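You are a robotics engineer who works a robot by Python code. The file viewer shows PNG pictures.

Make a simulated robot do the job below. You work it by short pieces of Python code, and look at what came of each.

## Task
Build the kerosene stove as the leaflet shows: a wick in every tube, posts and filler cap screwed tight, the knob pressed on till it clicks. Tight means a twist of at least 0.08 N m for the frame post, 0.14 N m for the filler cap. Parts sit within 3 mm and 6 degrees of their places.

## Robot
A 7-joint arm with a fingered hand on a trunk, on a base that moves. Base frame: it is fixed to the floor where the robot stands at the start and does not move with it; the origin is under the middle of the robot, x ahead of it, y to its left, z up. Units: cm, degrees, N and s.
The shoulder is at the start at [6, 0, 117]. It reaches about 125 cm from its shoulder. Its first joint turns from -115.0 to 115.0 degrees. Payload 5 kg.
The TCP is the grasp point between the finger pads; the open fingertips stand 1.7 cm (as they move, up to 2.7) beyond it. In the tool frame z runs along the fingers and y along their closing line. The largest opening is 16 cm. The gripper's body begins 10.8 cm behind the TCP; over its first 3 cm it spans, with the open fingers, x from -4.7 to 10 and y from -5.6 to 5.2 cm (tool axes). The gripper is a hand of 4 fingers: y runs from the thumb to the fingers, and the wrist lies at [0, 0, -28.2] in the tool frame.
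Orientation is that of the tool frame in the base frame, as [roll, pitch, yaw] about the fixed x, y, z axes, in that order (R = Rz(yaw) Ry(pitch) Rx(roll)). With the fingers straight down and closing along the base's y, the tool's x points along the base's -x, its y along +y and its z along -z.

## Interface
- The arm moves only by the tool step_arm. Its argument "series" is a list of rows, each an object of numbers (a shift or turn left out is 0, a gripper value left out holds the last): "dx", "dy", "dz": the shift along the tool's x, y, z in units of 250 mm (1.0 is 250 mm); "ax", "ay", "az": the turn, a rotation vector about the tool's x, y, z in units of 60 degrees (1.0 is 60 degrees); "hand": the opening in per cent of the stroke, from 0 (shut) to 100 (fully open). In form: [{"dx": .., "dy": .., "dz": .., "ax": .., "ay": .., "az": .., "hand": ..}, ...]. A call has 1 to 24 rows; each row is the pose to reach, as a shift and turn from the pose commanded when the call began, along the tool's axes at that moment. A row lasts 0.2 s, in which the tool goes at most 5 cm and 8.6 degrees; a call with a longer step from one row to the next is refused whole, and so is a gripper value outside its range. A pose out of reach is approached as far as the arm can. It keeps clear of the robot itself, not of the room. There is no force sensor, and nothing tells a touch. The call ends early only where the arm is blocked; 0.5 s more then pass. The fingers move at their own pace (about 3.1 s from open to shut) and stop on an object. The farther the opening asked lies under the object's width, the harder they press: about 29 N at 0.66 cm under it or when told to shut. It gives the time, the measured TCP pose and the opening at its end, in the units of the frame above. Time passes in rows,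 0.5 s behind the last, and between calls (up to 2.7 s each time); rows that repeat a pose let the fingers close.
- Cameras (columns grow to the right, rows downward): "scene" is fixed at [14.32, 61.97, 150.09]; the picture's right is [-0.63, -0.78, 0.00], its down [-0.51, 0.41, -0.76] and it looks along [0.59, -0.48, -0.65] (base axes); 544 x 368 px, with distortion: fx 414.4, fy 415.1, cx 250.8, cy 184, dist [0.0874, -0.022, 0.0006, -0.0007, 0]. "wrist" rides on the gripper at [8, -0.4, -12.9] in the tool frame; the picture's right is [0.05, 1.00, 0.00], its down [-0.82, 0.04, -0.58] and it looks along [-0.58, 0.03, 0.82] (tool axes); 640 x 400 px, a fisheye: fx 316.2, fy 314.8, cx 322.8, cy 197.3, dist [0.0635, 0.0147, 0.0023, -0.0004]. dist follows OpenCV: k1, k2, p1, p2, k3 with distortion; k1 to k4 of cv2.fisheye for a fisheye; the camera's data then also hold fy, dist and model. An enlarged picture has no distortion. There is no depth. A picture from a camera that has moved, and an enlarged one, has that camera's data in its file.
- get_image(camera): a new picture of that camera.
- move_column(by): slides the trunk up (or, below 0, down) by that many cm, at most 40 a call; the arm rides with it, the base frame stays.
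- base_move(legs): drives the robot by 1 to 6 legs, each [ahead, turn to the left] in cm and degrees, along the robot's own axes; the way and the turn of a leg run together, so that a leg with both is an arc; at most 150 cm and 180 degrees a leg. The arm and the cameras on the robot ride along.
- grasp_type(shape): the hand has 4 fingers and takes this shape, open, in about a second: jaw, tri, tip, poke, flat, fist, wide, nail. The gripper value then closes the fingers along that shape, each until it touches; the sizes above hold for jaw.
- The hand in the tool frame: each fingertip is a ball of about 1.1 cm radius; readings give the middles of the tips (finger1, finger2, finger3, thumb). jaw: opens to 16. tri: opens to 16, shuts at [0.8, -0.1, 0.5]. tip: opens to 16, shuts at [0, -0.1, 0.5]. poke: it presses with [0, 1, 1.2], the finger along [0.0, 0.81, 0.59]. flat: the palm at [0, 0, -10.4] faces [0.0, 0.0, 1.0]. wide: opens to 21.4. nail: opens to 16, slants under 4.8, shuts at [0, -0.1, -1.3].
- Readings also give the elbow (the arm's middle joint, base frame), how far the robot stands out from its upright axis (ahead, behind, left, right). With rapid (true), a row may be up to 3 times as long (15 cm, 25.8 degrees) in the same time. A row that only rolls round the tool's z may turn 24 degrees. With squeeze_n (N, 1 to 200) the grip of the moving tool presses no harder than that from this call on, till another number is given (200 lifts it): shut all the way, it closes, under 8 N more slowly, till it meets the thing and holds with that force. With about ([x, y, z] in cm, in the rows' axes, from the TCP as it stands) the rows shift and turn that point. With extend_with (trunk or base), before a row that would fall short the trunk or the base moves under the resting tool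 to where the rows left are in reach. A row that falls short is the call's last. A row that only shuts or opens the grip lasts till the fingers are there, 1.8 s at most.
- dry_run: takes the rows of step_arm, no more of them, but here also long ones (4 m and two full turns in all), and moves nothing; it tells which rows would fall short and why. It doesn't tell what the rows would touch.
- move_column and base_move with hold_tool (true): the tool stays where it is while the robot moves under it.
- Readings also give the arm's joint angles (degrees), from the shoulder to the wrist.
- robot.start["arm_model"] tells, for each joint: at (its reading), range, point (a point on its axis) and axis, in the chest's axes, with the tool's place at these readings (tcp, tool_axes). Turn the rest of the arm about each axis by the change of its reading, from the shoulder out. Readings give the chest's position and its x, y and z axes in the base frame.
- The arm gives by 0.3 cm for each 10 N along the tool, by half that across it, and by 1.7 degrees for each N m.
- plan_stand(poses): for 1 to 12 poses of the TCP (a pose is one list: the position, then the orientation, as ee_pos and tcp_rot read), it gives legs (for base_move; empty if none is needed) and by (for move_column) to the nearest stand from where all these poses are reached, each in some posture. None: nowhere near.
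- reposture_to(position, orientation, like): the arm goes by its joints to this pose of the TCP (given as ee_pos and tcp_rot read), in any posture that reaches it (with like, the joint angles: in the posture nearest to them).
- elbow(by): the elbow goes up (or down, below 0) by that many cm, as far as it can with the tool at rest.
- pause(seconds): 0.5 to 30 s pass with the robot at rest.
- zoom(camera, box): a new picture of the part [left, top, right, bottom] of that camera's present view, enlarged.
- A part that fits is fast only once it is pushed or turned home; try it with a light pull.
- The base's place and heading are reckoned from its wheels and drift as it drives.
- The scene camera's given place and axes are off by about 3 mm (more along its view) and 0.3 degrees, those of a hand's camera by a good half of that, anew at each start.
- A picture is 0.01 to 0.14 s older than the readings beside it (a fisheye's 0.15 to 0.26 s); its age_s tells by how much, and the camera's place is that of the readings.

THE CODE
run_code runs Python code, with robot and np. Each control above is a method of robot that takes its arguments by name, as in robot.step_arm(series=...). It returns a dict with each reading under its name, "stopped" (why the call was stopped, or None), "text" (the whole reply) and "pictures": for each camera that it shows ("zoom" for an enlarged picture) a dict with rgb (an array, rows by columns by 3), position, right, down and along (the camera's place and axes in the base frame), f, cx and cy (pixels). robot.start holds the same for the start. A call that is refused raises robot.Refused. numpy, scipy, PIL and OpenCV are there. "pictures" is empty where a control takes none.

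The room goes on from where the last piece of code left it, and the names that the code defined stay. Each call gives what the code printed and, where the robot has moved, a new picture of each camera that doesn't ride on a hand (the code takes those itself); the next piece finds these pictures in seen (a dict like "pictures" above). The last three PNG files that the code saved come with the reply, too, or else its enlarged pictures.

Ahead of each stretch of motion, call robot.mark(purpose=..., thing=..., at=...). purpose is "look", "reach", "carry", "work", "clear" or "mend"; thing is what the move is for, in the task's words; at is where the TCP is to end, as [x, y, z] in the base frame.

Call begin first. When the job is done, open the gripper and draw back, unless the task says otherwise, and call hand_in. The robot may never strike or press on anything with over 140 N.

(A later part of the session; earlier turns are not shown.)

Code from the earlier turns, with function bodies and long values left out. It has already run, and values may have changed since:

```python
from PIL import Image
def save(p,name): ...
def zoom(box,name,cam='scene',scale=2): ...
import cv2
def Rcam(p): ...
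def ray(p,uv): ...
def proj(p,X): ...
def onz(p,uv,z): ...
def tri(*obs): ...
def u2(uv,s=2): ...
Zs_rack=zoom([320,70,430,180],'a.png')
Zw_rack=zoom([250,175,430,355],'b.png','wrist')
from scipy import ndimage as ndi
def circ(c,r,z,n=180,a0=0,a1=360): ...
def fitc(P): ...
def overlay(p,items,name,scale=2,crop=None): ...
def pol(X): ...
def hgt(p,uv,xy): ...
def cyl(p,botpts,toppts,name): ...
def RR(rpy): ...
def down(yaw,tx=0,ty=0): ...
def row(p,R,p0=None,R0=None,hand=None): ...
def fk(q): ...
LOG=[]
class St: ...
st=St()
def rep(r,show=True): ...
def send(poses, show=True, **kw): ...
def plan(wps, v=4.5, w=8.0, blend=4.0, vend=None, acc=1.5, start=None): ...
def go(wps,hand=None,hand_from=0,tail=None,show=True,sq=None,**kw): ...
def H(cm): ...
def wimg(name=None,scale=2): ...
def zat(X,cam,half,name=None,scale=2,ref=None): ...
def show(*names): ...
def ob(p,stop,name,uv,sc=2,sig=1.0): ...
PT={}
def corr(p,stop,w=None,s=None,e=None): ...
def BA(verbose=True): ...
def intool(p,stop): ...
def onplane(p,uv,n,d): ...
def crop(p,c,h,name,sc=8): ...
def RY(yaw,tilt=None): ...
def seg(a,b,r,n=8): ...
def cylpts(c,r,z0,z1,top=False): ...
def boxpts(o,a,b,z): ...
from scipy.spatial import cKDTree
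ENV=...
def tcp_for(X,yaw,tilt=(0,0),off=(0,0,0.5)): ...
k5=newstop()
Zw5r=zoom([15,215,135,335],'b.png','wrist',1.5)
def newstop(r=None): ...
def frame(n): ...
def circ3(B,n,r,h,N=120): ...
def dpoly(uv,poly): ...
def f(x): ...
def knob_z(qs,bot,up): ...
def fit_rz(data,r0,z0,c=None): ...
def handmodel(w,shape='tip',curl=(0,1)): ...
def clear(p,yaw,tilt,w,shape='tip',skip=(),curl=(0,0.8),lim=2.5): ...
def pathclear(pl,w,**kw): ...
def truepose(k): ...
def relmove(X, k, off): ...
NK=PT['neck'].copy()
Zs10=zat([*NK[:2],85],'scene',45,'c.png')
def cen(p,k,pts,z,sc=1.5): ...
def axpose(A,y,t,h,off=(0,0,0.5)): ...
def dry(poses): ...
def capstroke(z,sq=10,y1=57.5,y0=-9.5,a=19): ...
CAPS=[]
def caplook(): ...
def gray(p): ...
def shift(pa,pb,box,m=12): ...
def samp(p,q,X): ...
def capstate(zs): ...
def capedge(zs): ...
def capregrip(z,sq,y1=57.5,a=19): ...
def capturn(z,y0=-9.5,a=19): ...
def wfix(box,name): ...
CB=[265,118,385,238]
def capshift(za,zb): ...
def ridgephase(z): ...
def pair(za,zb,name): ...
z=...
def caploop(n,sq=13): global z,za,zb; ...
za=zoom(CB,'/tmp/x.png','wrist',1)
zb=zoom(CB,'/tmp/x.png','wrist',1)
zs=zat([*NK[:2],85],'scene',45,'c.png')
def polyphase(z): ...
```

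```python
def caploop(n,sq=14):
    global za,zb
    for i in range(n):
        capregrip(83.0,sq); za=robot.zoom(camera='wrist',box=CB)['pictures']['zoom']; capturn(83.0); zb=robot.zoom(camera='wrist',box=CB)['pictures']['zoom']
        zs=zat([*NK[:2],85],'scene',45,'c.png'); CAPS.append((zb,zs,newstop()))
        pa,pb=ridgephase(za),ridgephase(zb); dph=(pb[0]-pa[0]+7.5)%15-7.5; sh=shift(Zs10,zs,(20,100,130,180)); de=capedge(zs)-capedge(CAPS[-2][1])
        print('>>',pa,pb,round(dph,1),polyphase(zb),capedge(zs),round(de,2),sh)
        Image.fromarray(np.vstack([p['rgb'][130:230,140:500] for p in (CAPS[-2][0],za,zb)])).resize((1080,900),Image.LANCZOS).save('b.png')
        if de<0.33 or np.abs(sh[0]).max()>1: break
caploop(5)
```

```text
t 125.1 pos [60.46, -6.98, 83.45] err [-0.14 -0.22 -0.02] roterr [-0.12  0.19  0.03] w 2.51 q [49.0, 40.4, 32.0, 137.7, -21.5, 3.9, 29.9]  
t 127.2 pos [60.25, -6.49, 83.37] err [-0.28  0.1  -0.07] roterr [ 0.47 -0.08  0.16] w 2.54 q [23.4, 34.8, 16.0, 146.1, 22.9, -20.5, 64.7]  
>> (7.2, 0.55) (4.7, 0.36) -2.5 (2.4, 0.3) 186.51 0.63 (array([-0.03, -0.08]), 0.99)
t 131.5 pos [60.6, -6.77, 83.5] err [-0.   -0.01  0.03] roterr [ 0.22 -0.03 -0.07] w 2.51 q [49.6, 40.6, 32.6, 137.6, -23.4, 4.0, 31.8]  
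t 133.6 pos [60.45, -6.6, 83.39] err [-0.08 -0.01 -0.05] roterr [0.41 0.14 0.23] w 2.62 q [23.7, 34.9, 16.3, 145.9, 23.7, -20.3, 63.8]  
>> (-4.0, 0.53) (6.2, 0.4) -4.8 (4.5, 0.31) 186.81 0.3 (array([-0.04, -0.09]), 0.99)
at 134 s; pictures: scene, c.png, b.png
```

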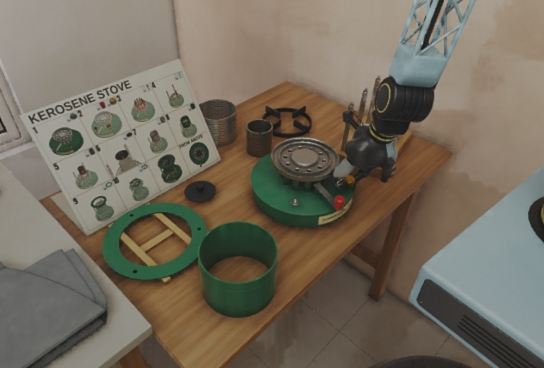

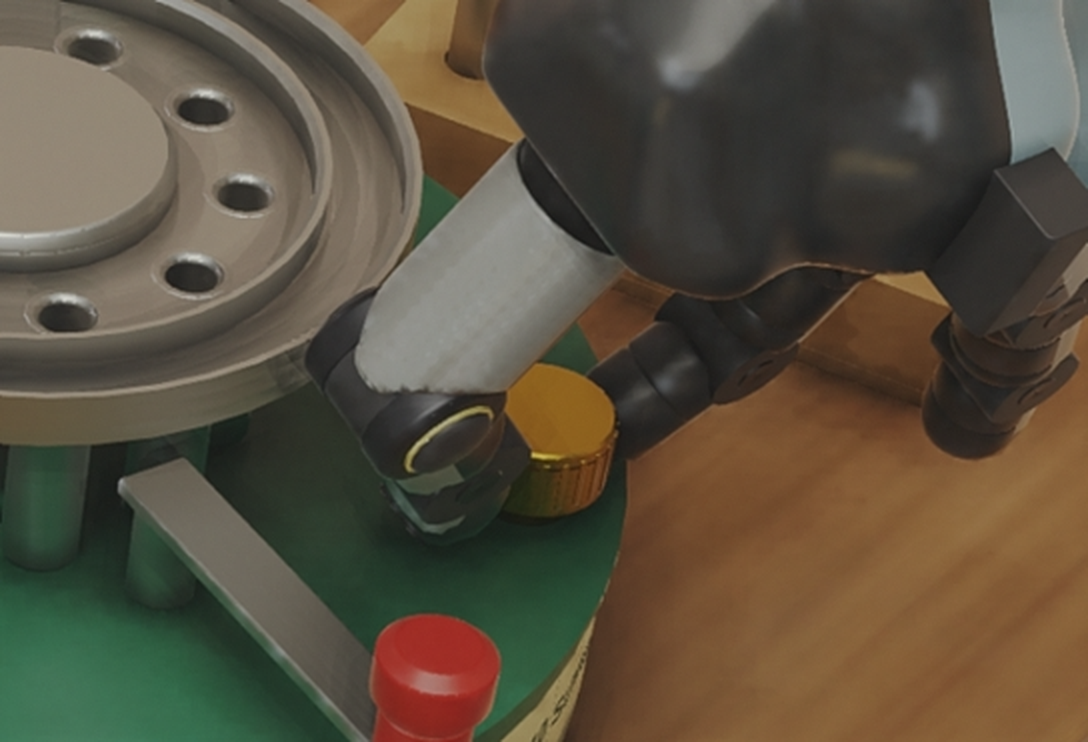

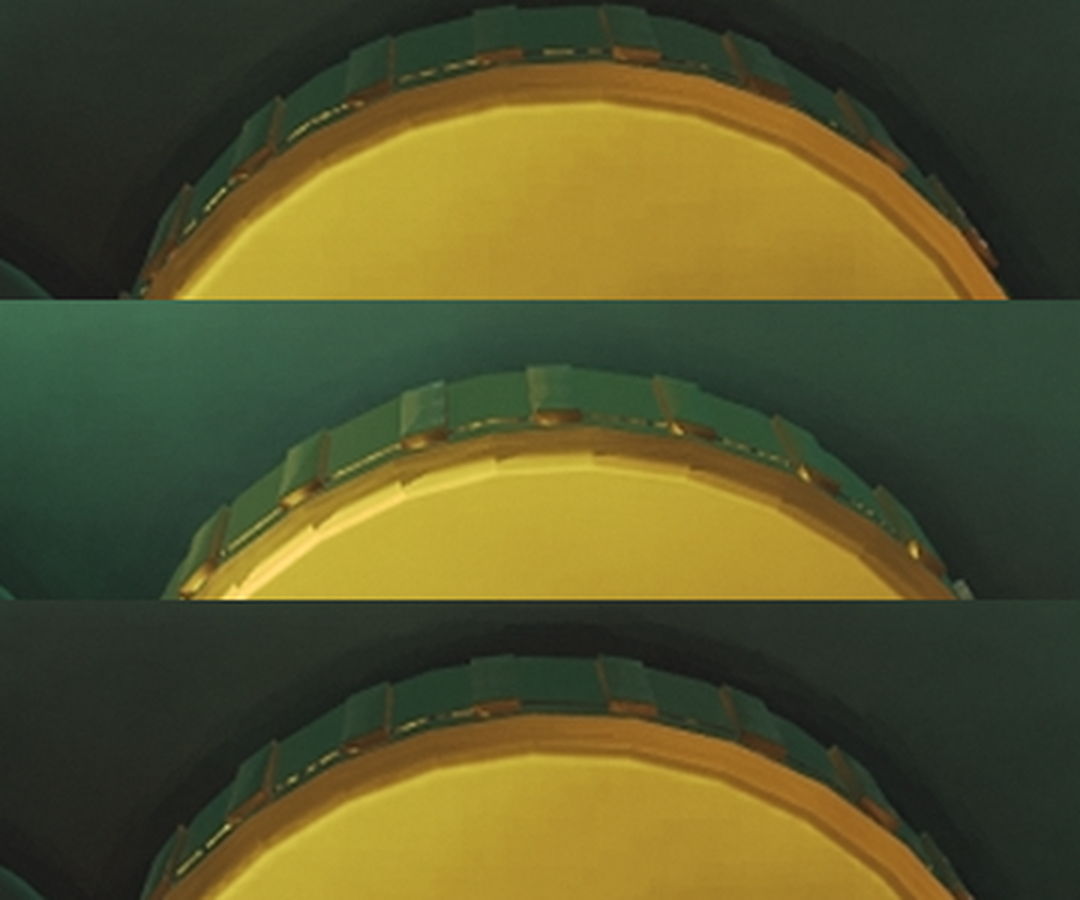

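```python
capregrip(83.0,18,y1=28); za=robot.zoom(camera='wrist',box=CB)['pictures']['zoom']; capturn(83.0); zb=robot.zoom(camera='wrist',box=CB)['pictures']['zoom']
zs=zat([*NK[:2],85],'scene',45,'c.png'); CAPS.append((zb,zs,newstop()))
print(ridgephase(za),ridgephase(zb),polyphase(zb),capedge(zs),shift(Zs10,zs,(20,100,130,180)),shift(Zs10,zs,(180,300,255,355)),capstate(zs))
Image.fromarray(np.vstack([p['rgb'][130:230,140:500] for p in (CAPS[-2][0],za,zb)])).resize((1080,900),Image.LANCZOS).save('b.png')
```

```text
t 136.9 pos [60.38, -6.85, 83.51] err [-0.17 -0.15  0.04] roterr [ 0.12  0.18 -0.24] w 2.85 q [38.2, 36.5, 22.9, 143.1, -5.2, -9.9, 46.4]  
t 138.4 pos [60.42, -6.72, 83.34] err [-0.11 -0.13 -0.1 ] roterr [ 0.3   0.05 -0.  ] w 2.63 q [22.9, 34.8, 15.5, 146.0, 22.8, -20.3, 65.1]  
(-1.6, 0.58) (-5.5, 0.3) (-4.6, 0.24) 187.11 (array([-0.04, -0.09]), 0.99) (array([0.08, 0.1 ]), 0.94) (np.float64(83.53), 'ridge phase', np.float64(-1.2), np.float64(1.3))
at 138 s; pictures: scene, c.png, b.png
```

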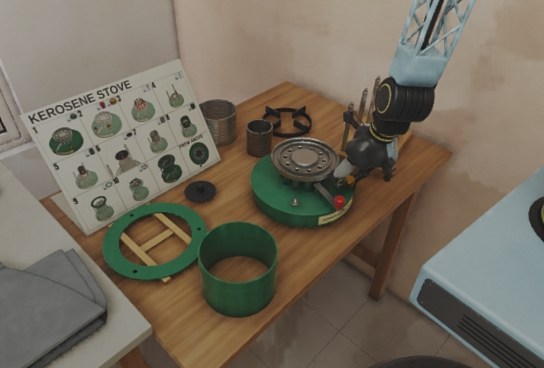

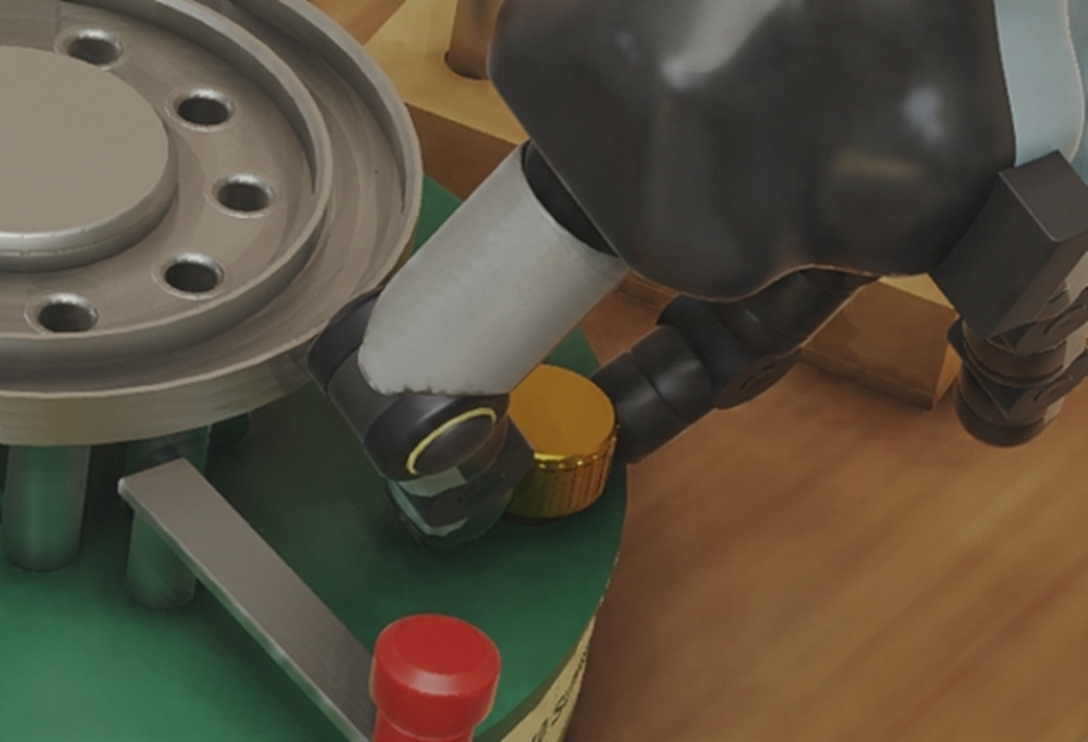

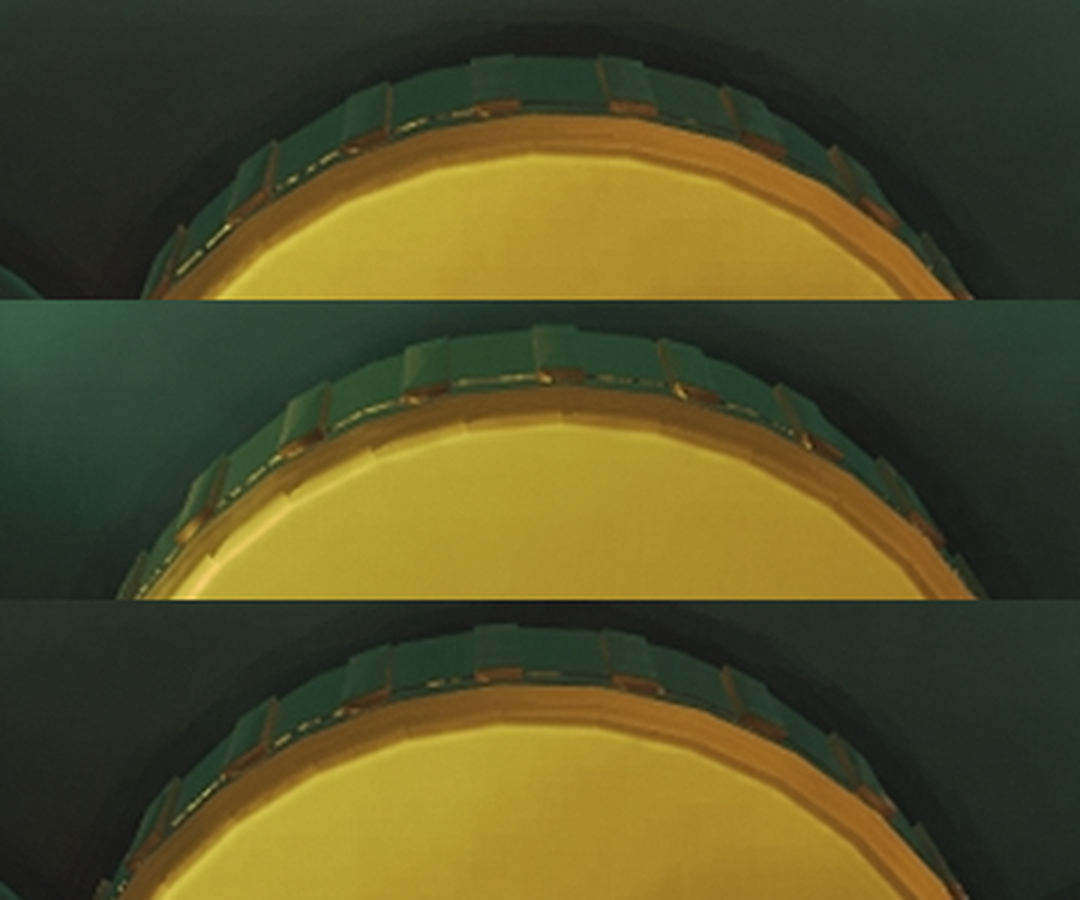

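```python
caploop(3,sq=16)
```

```text
t 143.1 pos [60.6, -6.89, 83.49] err [-0.   -0.13  0.02] roterr [-0.22  0.03 -0.23] w 2.64 q [48.9, 40.4, 32.0, 137.7, -23.7, 3.8, 32.3]  
t 145.2 pos [60.49, -6.72, 83.55] err [-0.04 -0.13  0.11] roterr [ 0.28 -0.05 -0.2 ] w 2.67 q [22.4, 34.6, 15.1, 146.1, 22.5, -20.4, 65.8]  
>> (1.0, 0.6) (-0.2, 0.36) -1.2 (5.1, 0.26) 186.07 -1.04 (array([-0.04, -0.1 ]), 0.99)
at 145 s; pictures: scene, c.png, b.png
```

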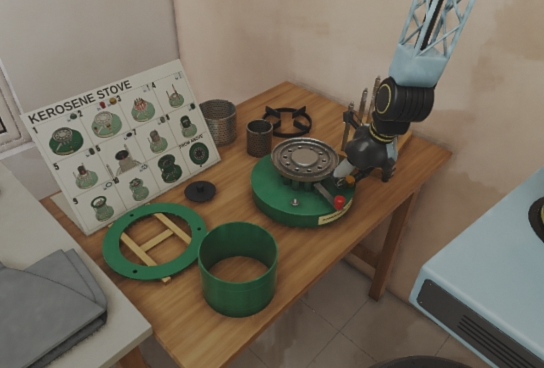

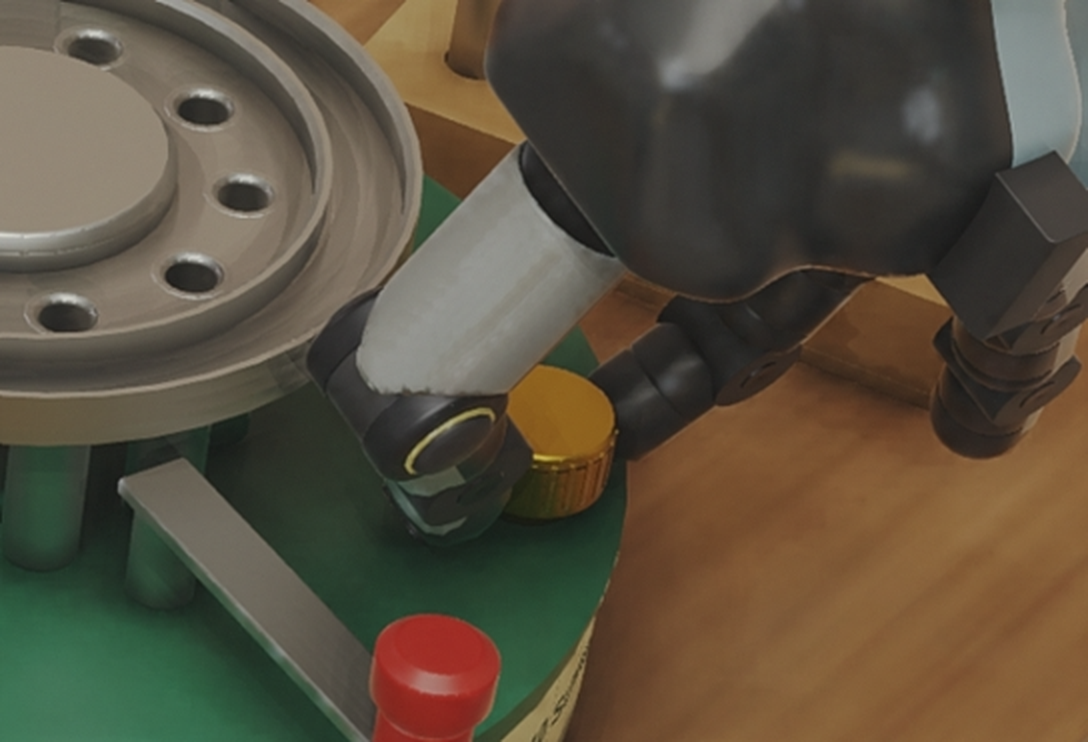

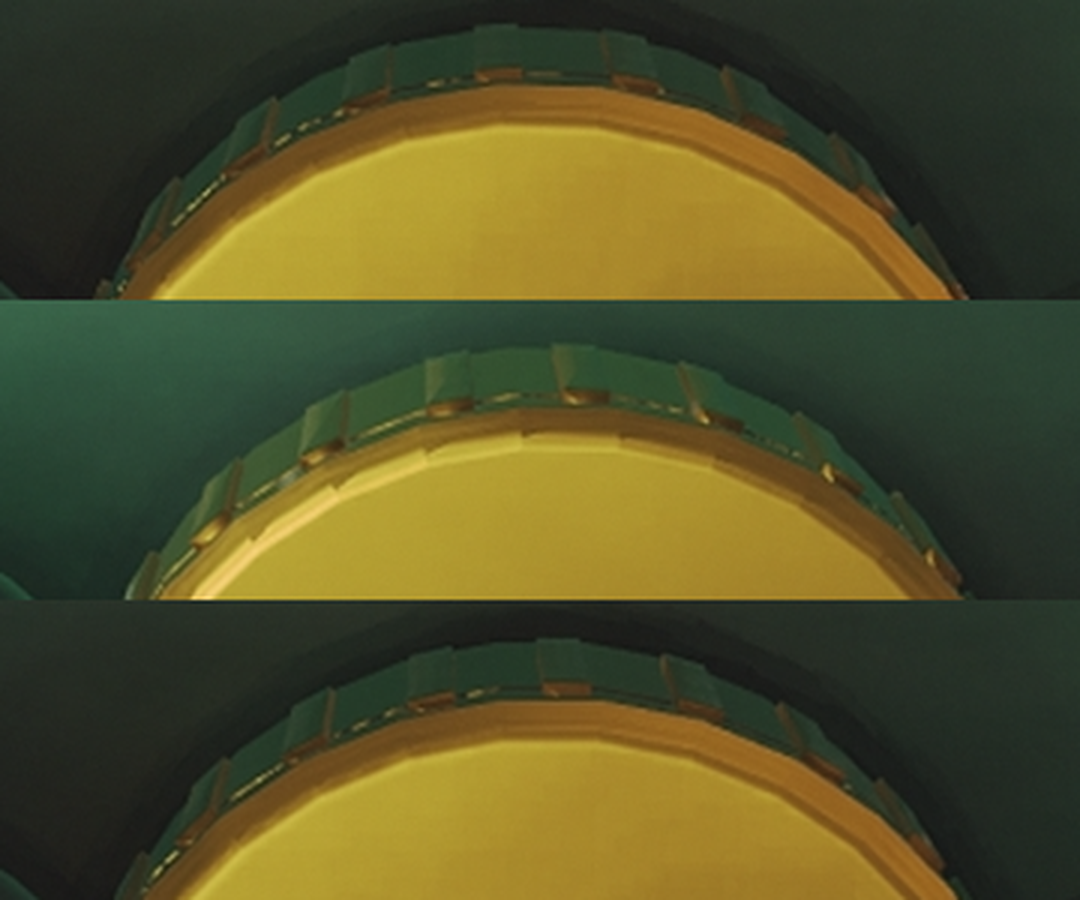

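```python
def capedge(zs):
    im=zs['rgb'].astype(float); d=im[...,0]-im[...,1]; out=[]
    for x in range(277,291):
        col=d[172:205,x]; th=(col[:3].mean()+col[-6:].mean())/2; i=np.argmax(col>th)
        out.append(172+i-1+(th-col[i-1])/(col[i]-col[i-1]))
    return round(float(np.mean(out)),2)
print([capedge(c[1]) for c in CAPS])
caploop(3,sq=16)
```

```text
[177.17, 177.74, 178.34, 178.75, 179.57, 179.81, 180.37, 180.85, 181.43, 182.09, 182.69, 182.81, 183.35, 184.1, 184.32, 184.69, 185.14]
t 149.9 pos [60.54, -6.79, 83.5] err [-0.06 -0.03  0.03] roterr [ 0.1   0.16 -0.23] w 2.52 q [49.3, 40.5, 32.5, 137.6, -24.6, 4.2, 33.2]  
t 152.0 pos [60.32, -6.6, 83.53] err [-0.21 -0.01  0.09] roterr [0.11 0.08 0.63] w 2.52 q [22.2, 34.5, 14.8, 146.2, 21.9, -20.2, 65.7]  
>> (7.2, 0.52) (4.3, 0.36) -2.9 (2.1, 0.48) 185.84 0.7 (array([-0.03, -0.09]), 0.99)
t 156.7 pos [60.5, -6.97, 83.49] err [-0.1  -0.21  0.02] roterr [-0.05 -0.08 -0.03] w 2.65 q [49.5, 40.5, 32.6, 137.7, -25.0, 4.0, 33.2]  
t 158.7 pos [60.29, -6.49, 83.37] err [-0.24  0.1  -0.07] roterr [-0.04  0.31  0.37] w 2.62 q [21.3, 34.6, 13.8, 146.0, 21.2, -19.9, 66.6]  
>> (-5.0, 0.58) (6.6, 0.36) -3.4 (-3.2, 0.19) 184.4 -1.44 (array([-0.75, -1.29]), 0.98)
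at 159 s; pictures: scene, c.png, b.png
```

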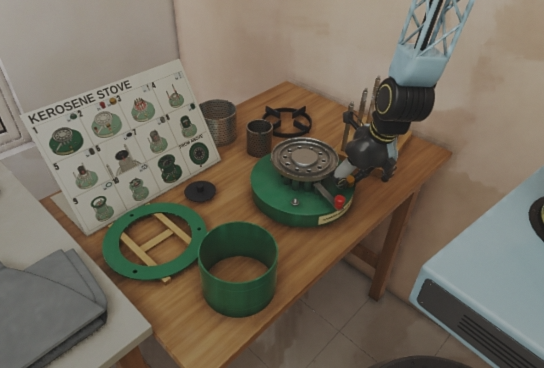

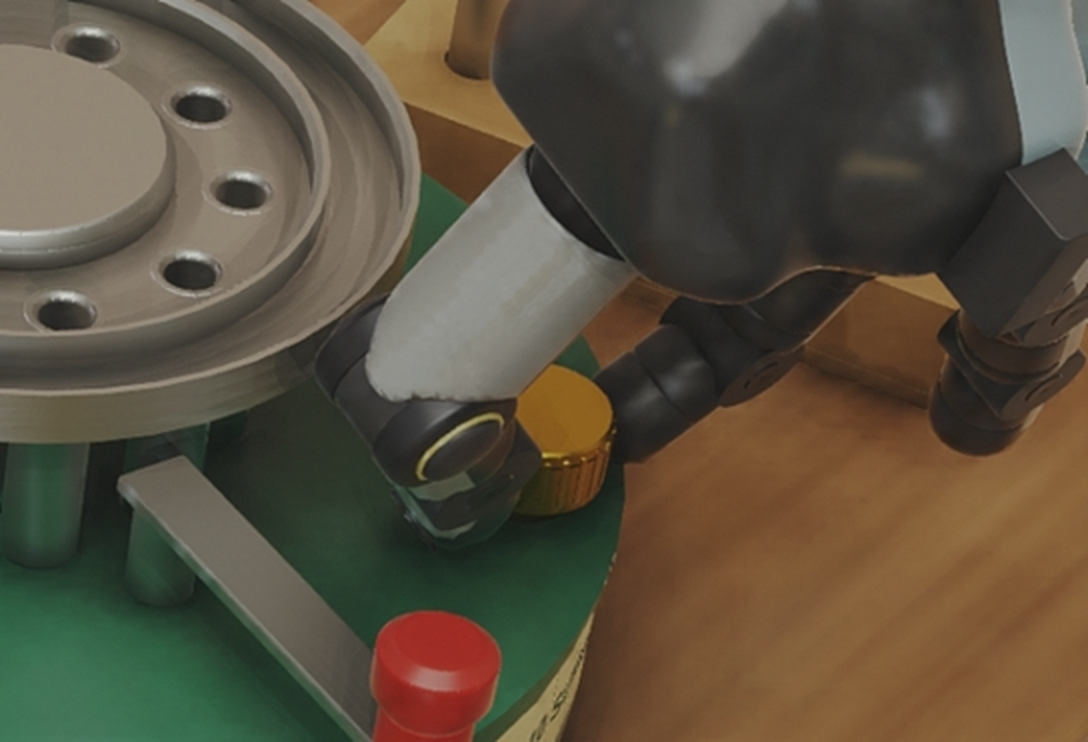

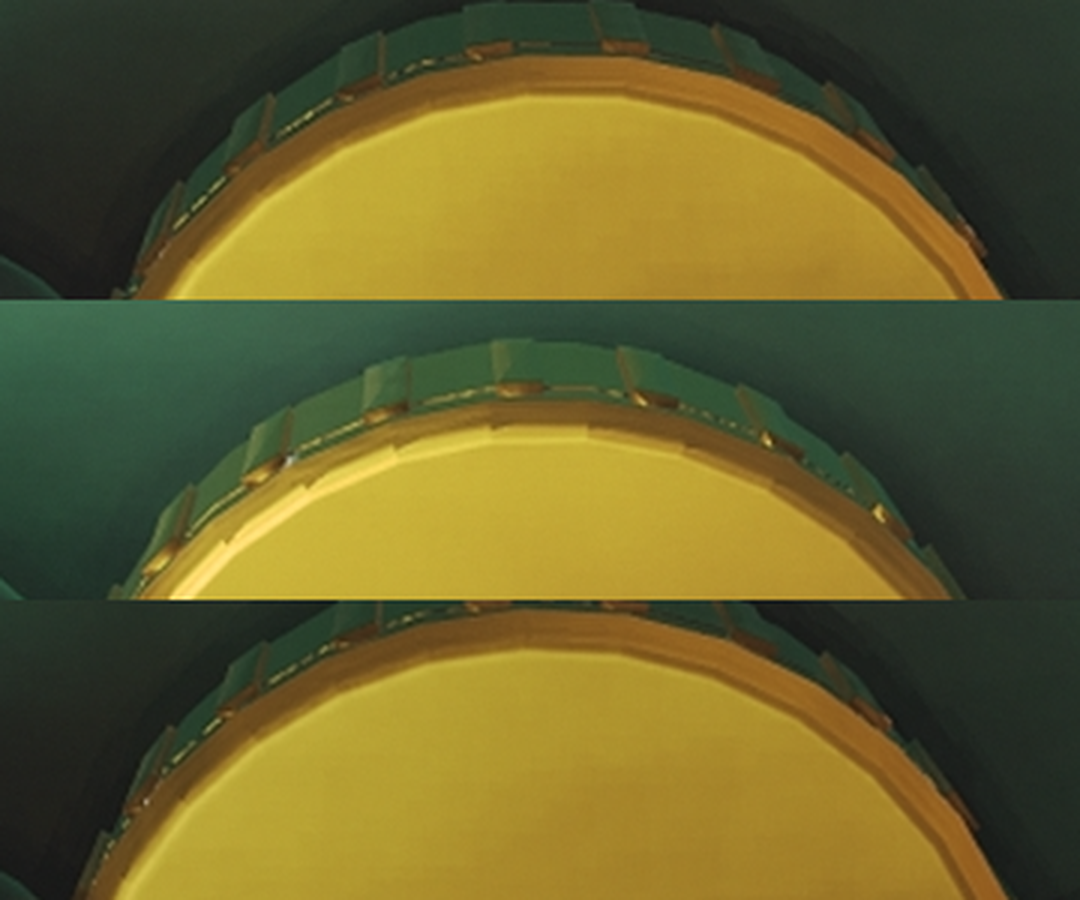

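```python
q0=corr(Zw_rack,0); q5=corr(Zw5r,k5); qs=corr(Zs_rack,'s')
print('w0',PT['w0'],'rack top',PT['rk0'])
print('collar top',fit_rz([(q5,u2([(637,365),(655,352),(685,358),(706,375),(705,392)],1.5)),(q0,u2([(948,338),(960,324),(985,322),(1005,335)]))],0.6,82.7,PT['w0']))
print('collar bottom',fit_rz([(q5,u2([(690,307),(715,306),(740,318),(750,333)],1.5)),(q0,u2([(940,305),(952,287),(975,285),(997,297)])),(qs,u2([(566,572),(580,583),(598,578)]))],0.6,81.4,PT['w0']))
print('hole',fit_rz([(q5,u2([(767,238),(785,228),(805,233),(817,248),(812,258)],1.5)),(qs,u2([(556,622),(568,631),(582,625)]))],0.5,78.8,PT['w0']))
ENV['cap']=cylpts(PT['neck'],1.55,81.8,83.45,True)
ENV['rack']=boxpts(PT['rk0'][:2],PT['rk1'][:2]-PT['rk0'][:2],PT['rk2'][:2]-PT['rk1'][:2],78.85)
def ranges(ok):
    out=[]
    for y in ok:
        if out and y-out[-1][1]==5: out[-1][1]=y
        else: out.append([y,y])
    return out
gone=[]
for i in [0,1,2,3,4,5,6,7,8,9]:
    gone.append(f'w{i}'); res={}
    for a in (0,-10):
        res[a]=ranges([y for y in range(-80,285,5) if min(clear(tcp_for([*PT[f'w{i}'][:2],82.35],y,(a,-3.5)),y,(a,-3.5),2.4,skip=gone,curl=(0,0.8)).values(),default=3)>0.5])
    print(i,res)
```

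```text
w0 [ 63.57 -23.28  83.79] rack top [ 60.58 -21.59  78.83]
collar top (array([ 0.68, 82.75]), np.float64(1.0013728973282208))
collar bottom (array([ 0.67, 81.42]), np.float64(0.6271513946492773))
hole (array([ 0.54, 78.85]), np.float64(0.6269111149126702))
0 {0: [[-45, -15], [140, 160], [230, 260]], -10: [[-40, -40], [-20, -20], [135, 135], [160, 165], [235, 265]]}
1 {0: [[-45, -15], [45, 50], [80, 85], [130, 130], [160, 160], [230, 260]], -10: [[-40, -35], [80, 80], [125, 130], [160, 165], [235, 265]]}
2 {0: [[-45, -15], [230, 260]], -10: [[-40, -40], [-20, -20], [235, 265]]}
3 {0: [[-45, -35], [50, 55], [80, 85], [130, 130], [230, 260]], -10: [[-40, -40], [50, 50], [80, 80], [125, 130], [165, 165], [235, 250]]}
4 {0: [[170, 170], [195, 220]], -10: [[170, 170], [195, 195]]}
5 {0: [], -10: [[235, 245]]}
6 {0: [], -10: []}
7 {0: [], -10: [[235, 245]]}
8 {0: [], -10: []}
9 {0: [], -10: [[195, 210]]}
at 159 s; pictures: none, as the robot has not moved
```

```python
for i in range(10): ENV[f'w{i}']=np.vstack([cylpts(PT[f'w{i}'],0.68,79,82.75),cylpts(PT[f'w{i}'],0.42,82.7,83.85,True)])
gone=[]
for i in range(10):
    gone.append(f'w{i}'); print('wick',i)
    for a in ((0,-10) if i<4 else (0,-10,-15,-20,12)):
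        cs={y:clear(tcp_for([*PT[f'w{i}'][:2],82.35],y,(a,-3.5)),y,(a,-3.5),2.4,skip=gone,curl=(0,0.8)) for y in range(-80,285,5)}
        v={y:min(c.values(),default=2.5) for y,c in cs.items()}
        yb=max((y for y in v if (y>=170 or a>0)),key=lambda y:v[y])
        print('  ',a,ranges([y for y in v if v[y]>0.35]),'best',yb,cs[yb])
```

```text
wick 0
   0 [[-50, -10], [140, 165], [225, 260]] best 250 {'w1': 1.64, 'w5': 1.14, 'w6': 1.11, 'rack': 2.15}
   -10 [[-45, -35], [-25, -15], [40, 40], [135, 140], [155, 170], [235, 270]] best 245 {'w1': 1.2, 'w5': 1.55, 'w6': 1.05, 'rack': 2.15}
wick 1
   0 [[-50, -10], [45, 50], [80, 85], [130, 130], [160, 165], [225, 260]] best 250 {'w2': 1.67, 'w6': 1.12, 'w7': 1.13, 'rack': 2.15}
   -10 [[-45, -30], [50, 50], [80, 80], [125, 130], [160, 170], [235, 265]] best 245 {'w2': 1.22, 'w6': 1.52, 'w7': 1.07, 'rack': 2.15}
wick 2
   0 [[-50, -10], [225, 260]] best 250 {'w3': 1.66, 'w7': 1.13, 'w8': 1.12, 'rack': 2.15}
   -10 [[-45, -35], [-25, -15], [40, 40], [170, 170], [235, 265]] best 245 {'w3': 1.21, 'w7': 1.54, 'w8': 1.06, 'rack': 2.15}
wick 3
   0 [[-50, -35], [45, 55], [80, 85], [130, 130], [165, 165], [225, 260]] best 250 {'w4': 1.67, 'w8': 1.14, 'w9': 1.12, 'rack': 2.15}
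   -10 [[-45, -40], [50, 50], [80, 80], [125, 130], [165, 170], [235, 250]] best 245 {'w4': 1.22, 'w8': 1.55, 'w9': 1.06, 'wall': 0.94, 'rack': 2.15}
wick 4
   0 [[170, 170], [195, 220]] best 205 {'w7': 2.21, 'wall': 1.09, 'rack': 2.15}
   -10 [[170, 170], [195, 200]] best 195 {'w6': 1.56, 'w7': 0.88, 'wall': 0.77, 'rack': 2.15}
   -15 [[165, 170], [195, 195]] best 170 {'w6': 1.43, 'w7': 0.6, 'w8': 2.07, 'p1': 1.49, 'wall': 1.43, 'rack': 2.16}
   -20 [[165, 170]] best 170 {'w6': 1.46, 'w7': 0.52, 'w8': 2.2, 'p1': 1.76, 'wall': 1.52, 'rack': 2.16}
   12 [[200, 255]] best 210 {'w7': 2.21, 'p2': 1.98, 'wall': 1.85, 'rack': 2.15}
wick 5
   0 [] best 220 {'tank': 0.92, 'studs': 1.96, 'w6': 0.14, 'p0': -0.1, 'p1': 2.27, 'cap': 2.14, 'rack': 2.16}
   -10 [[235, 245]] best 240 {'w6': 0.93, 'p0': 0.91, 'p1': 2.06, 'rack': 2.16}
   -15 [[235, 265]] best 250 {'w6': 1.34, 'p0': 1.39, 'p1': 2.14, 'rack': 2.15}
   -20 [[240, 270]] best 255 {'w6': 1.46, 'p0': 1.73, 'p1': 2.07, 'rack': 2.15}
   12 [[-40, -5], [50, 50]] best -25 {'w6': 1.33, 'p0': 1.25, 'rack': 2.15}
wick 6
   0 [[150, 150]] best 265 {'w7': 2.31, 'p0': 0.73, 'p1': -0.1, 'rack': 2.16}
   -10 [[235, 235]] best 235 {'w7': 0.61, 'p1': 0.36, 'rack': 2.15}
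   -15 [[235, 235]] best 235 {'w7': 0.42, 'p1': 0.86, 'rack': 2.15}
   -20 [[240, 240]] best 240 {'w7': 0.53, 'p1': 0.74, 'rack': 2.16}
   12 [[-20, -5]] best -15 {'w7': 0.93, 'w8': 1.58, 'p0': 1.01, 'p1': 1.53, 'rack': 2.16}
wick 7
   0 [] best 220 {'w8': 0.12, 'p1': -0.05, 'p2': 2.26, 'rack': 2.16}
   -10 [[160, 165], [235, 245]] best 240 {'w8': 0.9, 'p1': 0.91, 'p2': 2.05, 'rack': 2.16}
   -15 [[160, 160], [235, 265]] best 250 {'w8': 1.32, 'p1': 1.39, 'p2': 2.12, 'rack': 2.15}
   -20 [[160, 160], [240, 270]] best 260 {'w8': 1.74, 'p1': 1.47, 'p2': 1.86, 'rack': 2.15}
   12 [[-40, -5], [50, 50]] best -25 {'w8': 1.35, 'p0': 2.28, 'p1': 1.25, 'rack': 2.15}
wick 8
   0 [[150, 150]] best 265 {'w9': 2.32, 'p1': 0.69, 'p2': -0.11, 'rack': 2.16}
   -10 [] best 235 {'w9': 0.63, 'p2': 0.35, 'rack': 2.15}
   -15 [[235, 235]] best 235 {'w9': 0.43, 'p2': 0.85, 'wall': 1.97, 'rack': 2.15}
   -20 [] best 175 {'w9': 0.33, 'p0': 1.31, 'p1': 0.72, 'rack': 2.15}
   12 [[-20, -5]] best -20 {'w9': 1.14, 'p1': 0.79, 'p2': 1.29, 'wall': 0.7, 'rack': 2.15}
wick 9
   0 [] best 195 {'p1': 0.48, 'p2': 0.24, 'wall': 1.81, 'rack': 2.15}
   -10 [[160, 165], [195, 210]] best 200 {'p1': 1.9, 'p2': 2.41, 'wall': 1.28, 'rack': 2.15}
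   -15 [[160, 160], [195, 205]] best 195 {'p1': 1.2, 'wall': 1.46, 'rack': 2.15}
   -20 [[160, 160], [190, 200]] best 195 {'p1': 1.34, 'wall': 1.21, 'rack': 2.15}
   12 [] best 70 {'p2': 0.11, 'wall': -0.0, 'rack': 2.15}
at 159 s; pictures: none, as the robot has not moved
```

```python
TL=(-12,-3.5)
gone=[];PICK={}
for i in [0,1,2,3,4,5,7,9,6,8]:
    gone.append(f'w{i}')
    cs={y:clear(tcp_for([*PT[f'w{i}'][:2],82.35],y,TL),y,TL,2.4,skip=gone,curl=(0,0.8)) for y in range(150,285,5)}
    v={y:min(c.values(),default=2.5) for y,c in cs.items()}; yb=max(v,key=v.get); PICK[i]=yb
    print(i,ranges([y for y in v if v[y]>0.6]),'best',yb,cs[yb])
c,rr,sd=fitc([PT[f'h{i}'] for i in range(10)]); C=c
ENVH={i:np.vstack([cylpts(PT[f'h{i}'],0.68,87.4,88.75),cylpts(PT[f'h{i}'],0.42,88.7,89.85,True)]) for i in range(10)}
for order in ([9,0,8,1,7,2,6,3,5,4],):
    for i in range(10): ENV.pop(f'in{i}',None)
    for i in order:
        cs={y:clear(tcp_for([*PT[f'h{i}'][:2],89.75],y,TL),y,TL,2.3,skip=[f'w{j}' for j in range(10)]+['platefloor'],curl=(0,0.8)) for y in range(150,300,5)}
        v={y:min([b for a,b in c.items() if a!='plate'],default=2.5) for y,c in cs.items()}
        print('hole',i,ranges([y for y in v if v[y]>0.5]),{y:(v[y],cs[y].get('plate')) for y in (200,245)})
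        ENV[f'in{i}']=ENVH[i]
for i in range(10): ENV.pop(f'in{i}',None)
```

```text
0 [[240, 265]] best 245 {'w1': 1.13, 'w5': 1.55, 'w6': 1.05, 'rack': 2.15}
1 [[160, 165], [240, 265]] best 245 {'w2': 1.15, 'w6': 1.52, 'w7': 1.07, 'rack': 2.15}
2 [[240, 265]] best 245 {'w3': 1.14, 'w7': 1.54, 'w8': 1.07, 'rack': 2.15}
3 [[240, 240]] best 240 {'w4': 0.84, 'w8': 1.75, 'w9': 1.22, 'wall': 1.0, 'rack': 2.16}
4 [[170, 170], [195, 195]] best 195 {'w6': 1.68, 'w7': 0.95, 'wall': 0.7, 'rack': 2.15}
5 [[240, 250]] best 245 {'w6': 1.15, 'p0': 1.05, 'p1': 2.1, 'rack': 2.15}
7 [[240, 250]] best 245 {'w6': 1.67, 'w8': 1.13, 'p1': 1.05, 'p2': 2.08, 'rack': 2.15}
9 [] best 160 {'w8': 0.62, 'p1': 0.47, 'p2': 1.36, 'rack': 2.15}
6 [[185, 230]] best 200 {'tank': 2.37, 'rack': 2.15}
8 [[190, 230]] best 200 {'p0': 2.37, 'rack': 2.15}
hole 9 [[150, 295]] {200: (2.5, 0.19), 245: (2.5, 0.33)}
hole 0 [[215, 295]] {200: (-0.15, 0.2), 245: (1.6, 0.21)}
hole 8 [[175, 260]] {200: (1.46, 0.36), 245: (1.21, 0.18)}
hole 1 [[150, 155], [255, 295]] {200: (-1.13, 0.48), 245: (0.26, 0.13)}
hole 7 [[150, 225]] {200: (1.53, 0.23), 245: (-0.19, 0.21)}
hole 2 [[150, 190], [290, 295]] {200: (0.18, 0.1), 245: (-1.13, 0.61)}
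hole 6 [[150, 190], [290, 295]] {200: (0.18, 0.13), 245: (-1.13, 0.45)}
hole 3 [[150, 225]] {200: (1.55, 0.14), 245: (-0.16, 0.12)}
hole 5 [[150, 155], [255, 295]] {200: (-1.13, 0.57), 245: (0.25, 0.12)}
hole 4 [[215, 260]] {200: (-0.14, 0.12), 245: (1.21, 0.13)}
at 159 s; pictures: none, as the robot has not moved
```

```python
allw=[f'w{j}' for j in range(10)]
for i,present in ((8,['w9']),(9,['w8']),(4,allw[5:])):
    for a in (-8,-12,-16):
        cs={y:clear(tcp_for([*PT[f'w{i}'][:2],82.4],y,(a,-3.5)),y,(a,-3.5),2.2,skip=[w for w in allw if w not in present],curl=(0,0.8)) for y in range(150,270,2)}
        v={y:min(c.values(),default=2.5) for y,c in cs.items()}; top3=sorted(v,key=v.get)[::-1][:4]
        print(i,a,[(y,v[y]) for y in top3],cs[top3[0]])
ys=list(range(165,280,5)); HT={i:cKDTree(ENVH[i]) for i in range(10)}
M=handmodel(2.3,'tip',(0,0.8)); CL=np.zeros((10,len(ys),10))
for i in range(10):
    for a,y in enumerate(ys):
        X=RY(y,TL).apply(M[:,:3])+tcp_for([*PT[f'h{i}'][:2],89.75],y,TL)
        for j in range(10): CL[i,a,j]=9 if i==j else (HT[j].query(X)[0]-M[:,3]).min()
pk=[245,245,245,240,195,245,245,200,230,200,200]
from functools import lru_cache
@lru_cache(None)
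def best(mask):
    n=bin(mask).count('1')
    if n==10: return 0,()
    out=(1e9,())
    for i in range(10):
        if mask>>i&1: continue
        js=[j for j in range(10) if mask>>j&1]; cl=CL[i][:,js].min(1) if js else np.full(len(ys),9.)
        cost=np.array([abs(y-pk[n])+abs(y-pk[n+1]) for y in ys])+200*np.maximum(0,1.2-cl)+1e4*(cl<0.7); a=cost.argmin()
        b=best(mask|1<<i)
        if cost[a]+b[0]<out[0]: out=(cost[a]+b[0],((i,ys[a],round(cl[a],2)),)+b[1])
    return out
print(best(0))
```

```text
8 -8 [(228, 0.32), (230, 0.28), (232, 0.24), (234, 0.21)] {'w9': 0.32, 'p2': 0.32, 'rack': 2.21}
8 -12 [(236, 0.5), (234, 0.5), (232, 0.39), (238, 0.29)] {'w9': 0.62, 'p2': 0.5, 'wall': 2.32, 'rack': 2.21}
8 -16 [(238, 0.58), (236, 0.46), (240, 0.42), (234, 0.35)] {'w9': 0.58, 'p2': 0.63, 'wall': 1.5, 'rack': 2.21}
9 -8 [(162, 0.66), (164, 0.54), (218, 0.46), (160, 0.44)] {'w8': 0.66, 'p1': 0.81, 'p2': 0.85, 'rack': 2.2}
9 -12 [(162, 0.51), (160, 0.47), (164, 0.4), (210, 0.21)] {'w8': 0.51, 'p1': 0.77, 'p2': 1.52, 'rack': 2.2}
9 -16 [(160, 0.45), (162, 0.37), (164, 0.1), (206, 0.09)] {'w8': 0.48, 'p1': 0.45, 'p2': 1.96, 'rack': 2.2}
4 -8 [(196, 0.79), (168, 0.77), (170, 0.72), (198, 0.65)] {'w6': 1.6, 'w7': 0.99, 'wall': 0.79, 'rack': 2.21}
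4 -12 [(168, 0.94), (194, 0.79), (170, 0.66), (196, 0.59)] {'w6': 1.04, 'w7': 1.01, 'w8': 1.95, 'p1': 0.94, 'wall': 1.52, 'rack': 2.21}
4 -16 [(168, 0.94), (166, 0.71), (194, 0.6), (170, 0.59)] {'w6': 1.06, 'w7': 0.94, 'w8': 2.05, 'p1': 1.14, 'wall': 1.6, 'rack': 2.21}
(np.float64(394.10868846480423), ((1, 245, np.float64(9.0)), (0, 265, np.float64(1.25)), (4, 240, np.float64(4.06)), (9, 240, np.float64(1.6)), (5, 230, np.float64(1.28)), (6, 265, np.float64(1.24)), (8, 220, np.float64(1.35)), (7, 180, np.float64(1.15)), (2, 170, np.float64(1.31)), (3, 200, np.float64(1.29))))
at 159 s; pictures: none, as the robot has not moved
```

```python
WZ=82.38
CO=np.array([0.03,-0.07,0.0])   # measured minus commanded position, on average
print(np.mean([np.array(l[2])-l[0] for l in LOG],0),np.std([np.array(l[2])-l[0] for l in LOG],0))
g0=tcp_for([*PT['w0'][:2],WZ],245,TL)-CO
robot.mark(purpose='reach',thing='wick',at=g0.tolist())
wps=[(st.p+[-1.0,-0.7,4],0,(17,0)),([59,-8,94],45,(8,0)),([59,-14,94],190,(-8,-3)),(g0+[0,0,8],240,TL),(g0+[0,0,4],245,TL)]
pl=plan(wps,blend=[2,3,3,2],w=8.4,vend=1.2)
print(len(pl),pathclear(pl,4.1,skip=('cap','tank')),dry(pl[::2]+pl[-1:]))
poses=[(st.p,st.yaw,st.tilt,H(4.1))]+[(p,y,t,H(4.1) if i<5 else H(2.5)) for i,(p,y,t) in enumerate(pl)]
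r=send(poses)
print(r['fingertips'])
kA=newstop(); WA=wimg('a.png'); ZwA=zat(PT['w0'],'wrist',60,'b.png',ref=WA,scale=1.5); ZsA=zat([*NK[:2],85],'scene',45,'c.png')
```

```text
[-0.03 -0.06  0.01] [0.1  0.09 0.09]
34 {'plate': 0.58, 'platefloor': 1.01, 'w0': 2.46, 'w5': 2.44} every row is in reach

t 163.8 pos [59.0, -11.37, 93.86] err [ 0.   -0.28 -0.14] roterr [ 0.03 -0.16  0.31] w 2.43 q [47.8, 24.2, 36.8, 136.0, -31.6, 26.2, -14.9]  
t 167.7 pos [63.45, -23.4, 86.75] err [-0.08 -0.08 -0.12] roterr [ 0.29  0.13 -0.07] w 2.43 q [80.7, 60.0, 63.2, 120.3, -58.8, 47.4, -137.3]  
[[3.04, 12.48, -1.44], [0.01, 2.32, 0.7], [-3.03, 12.55, -1.48], [0.01, -2.58, 0.39]]
at 168 s; pictures: scene, a.png, b.png, c.png
```

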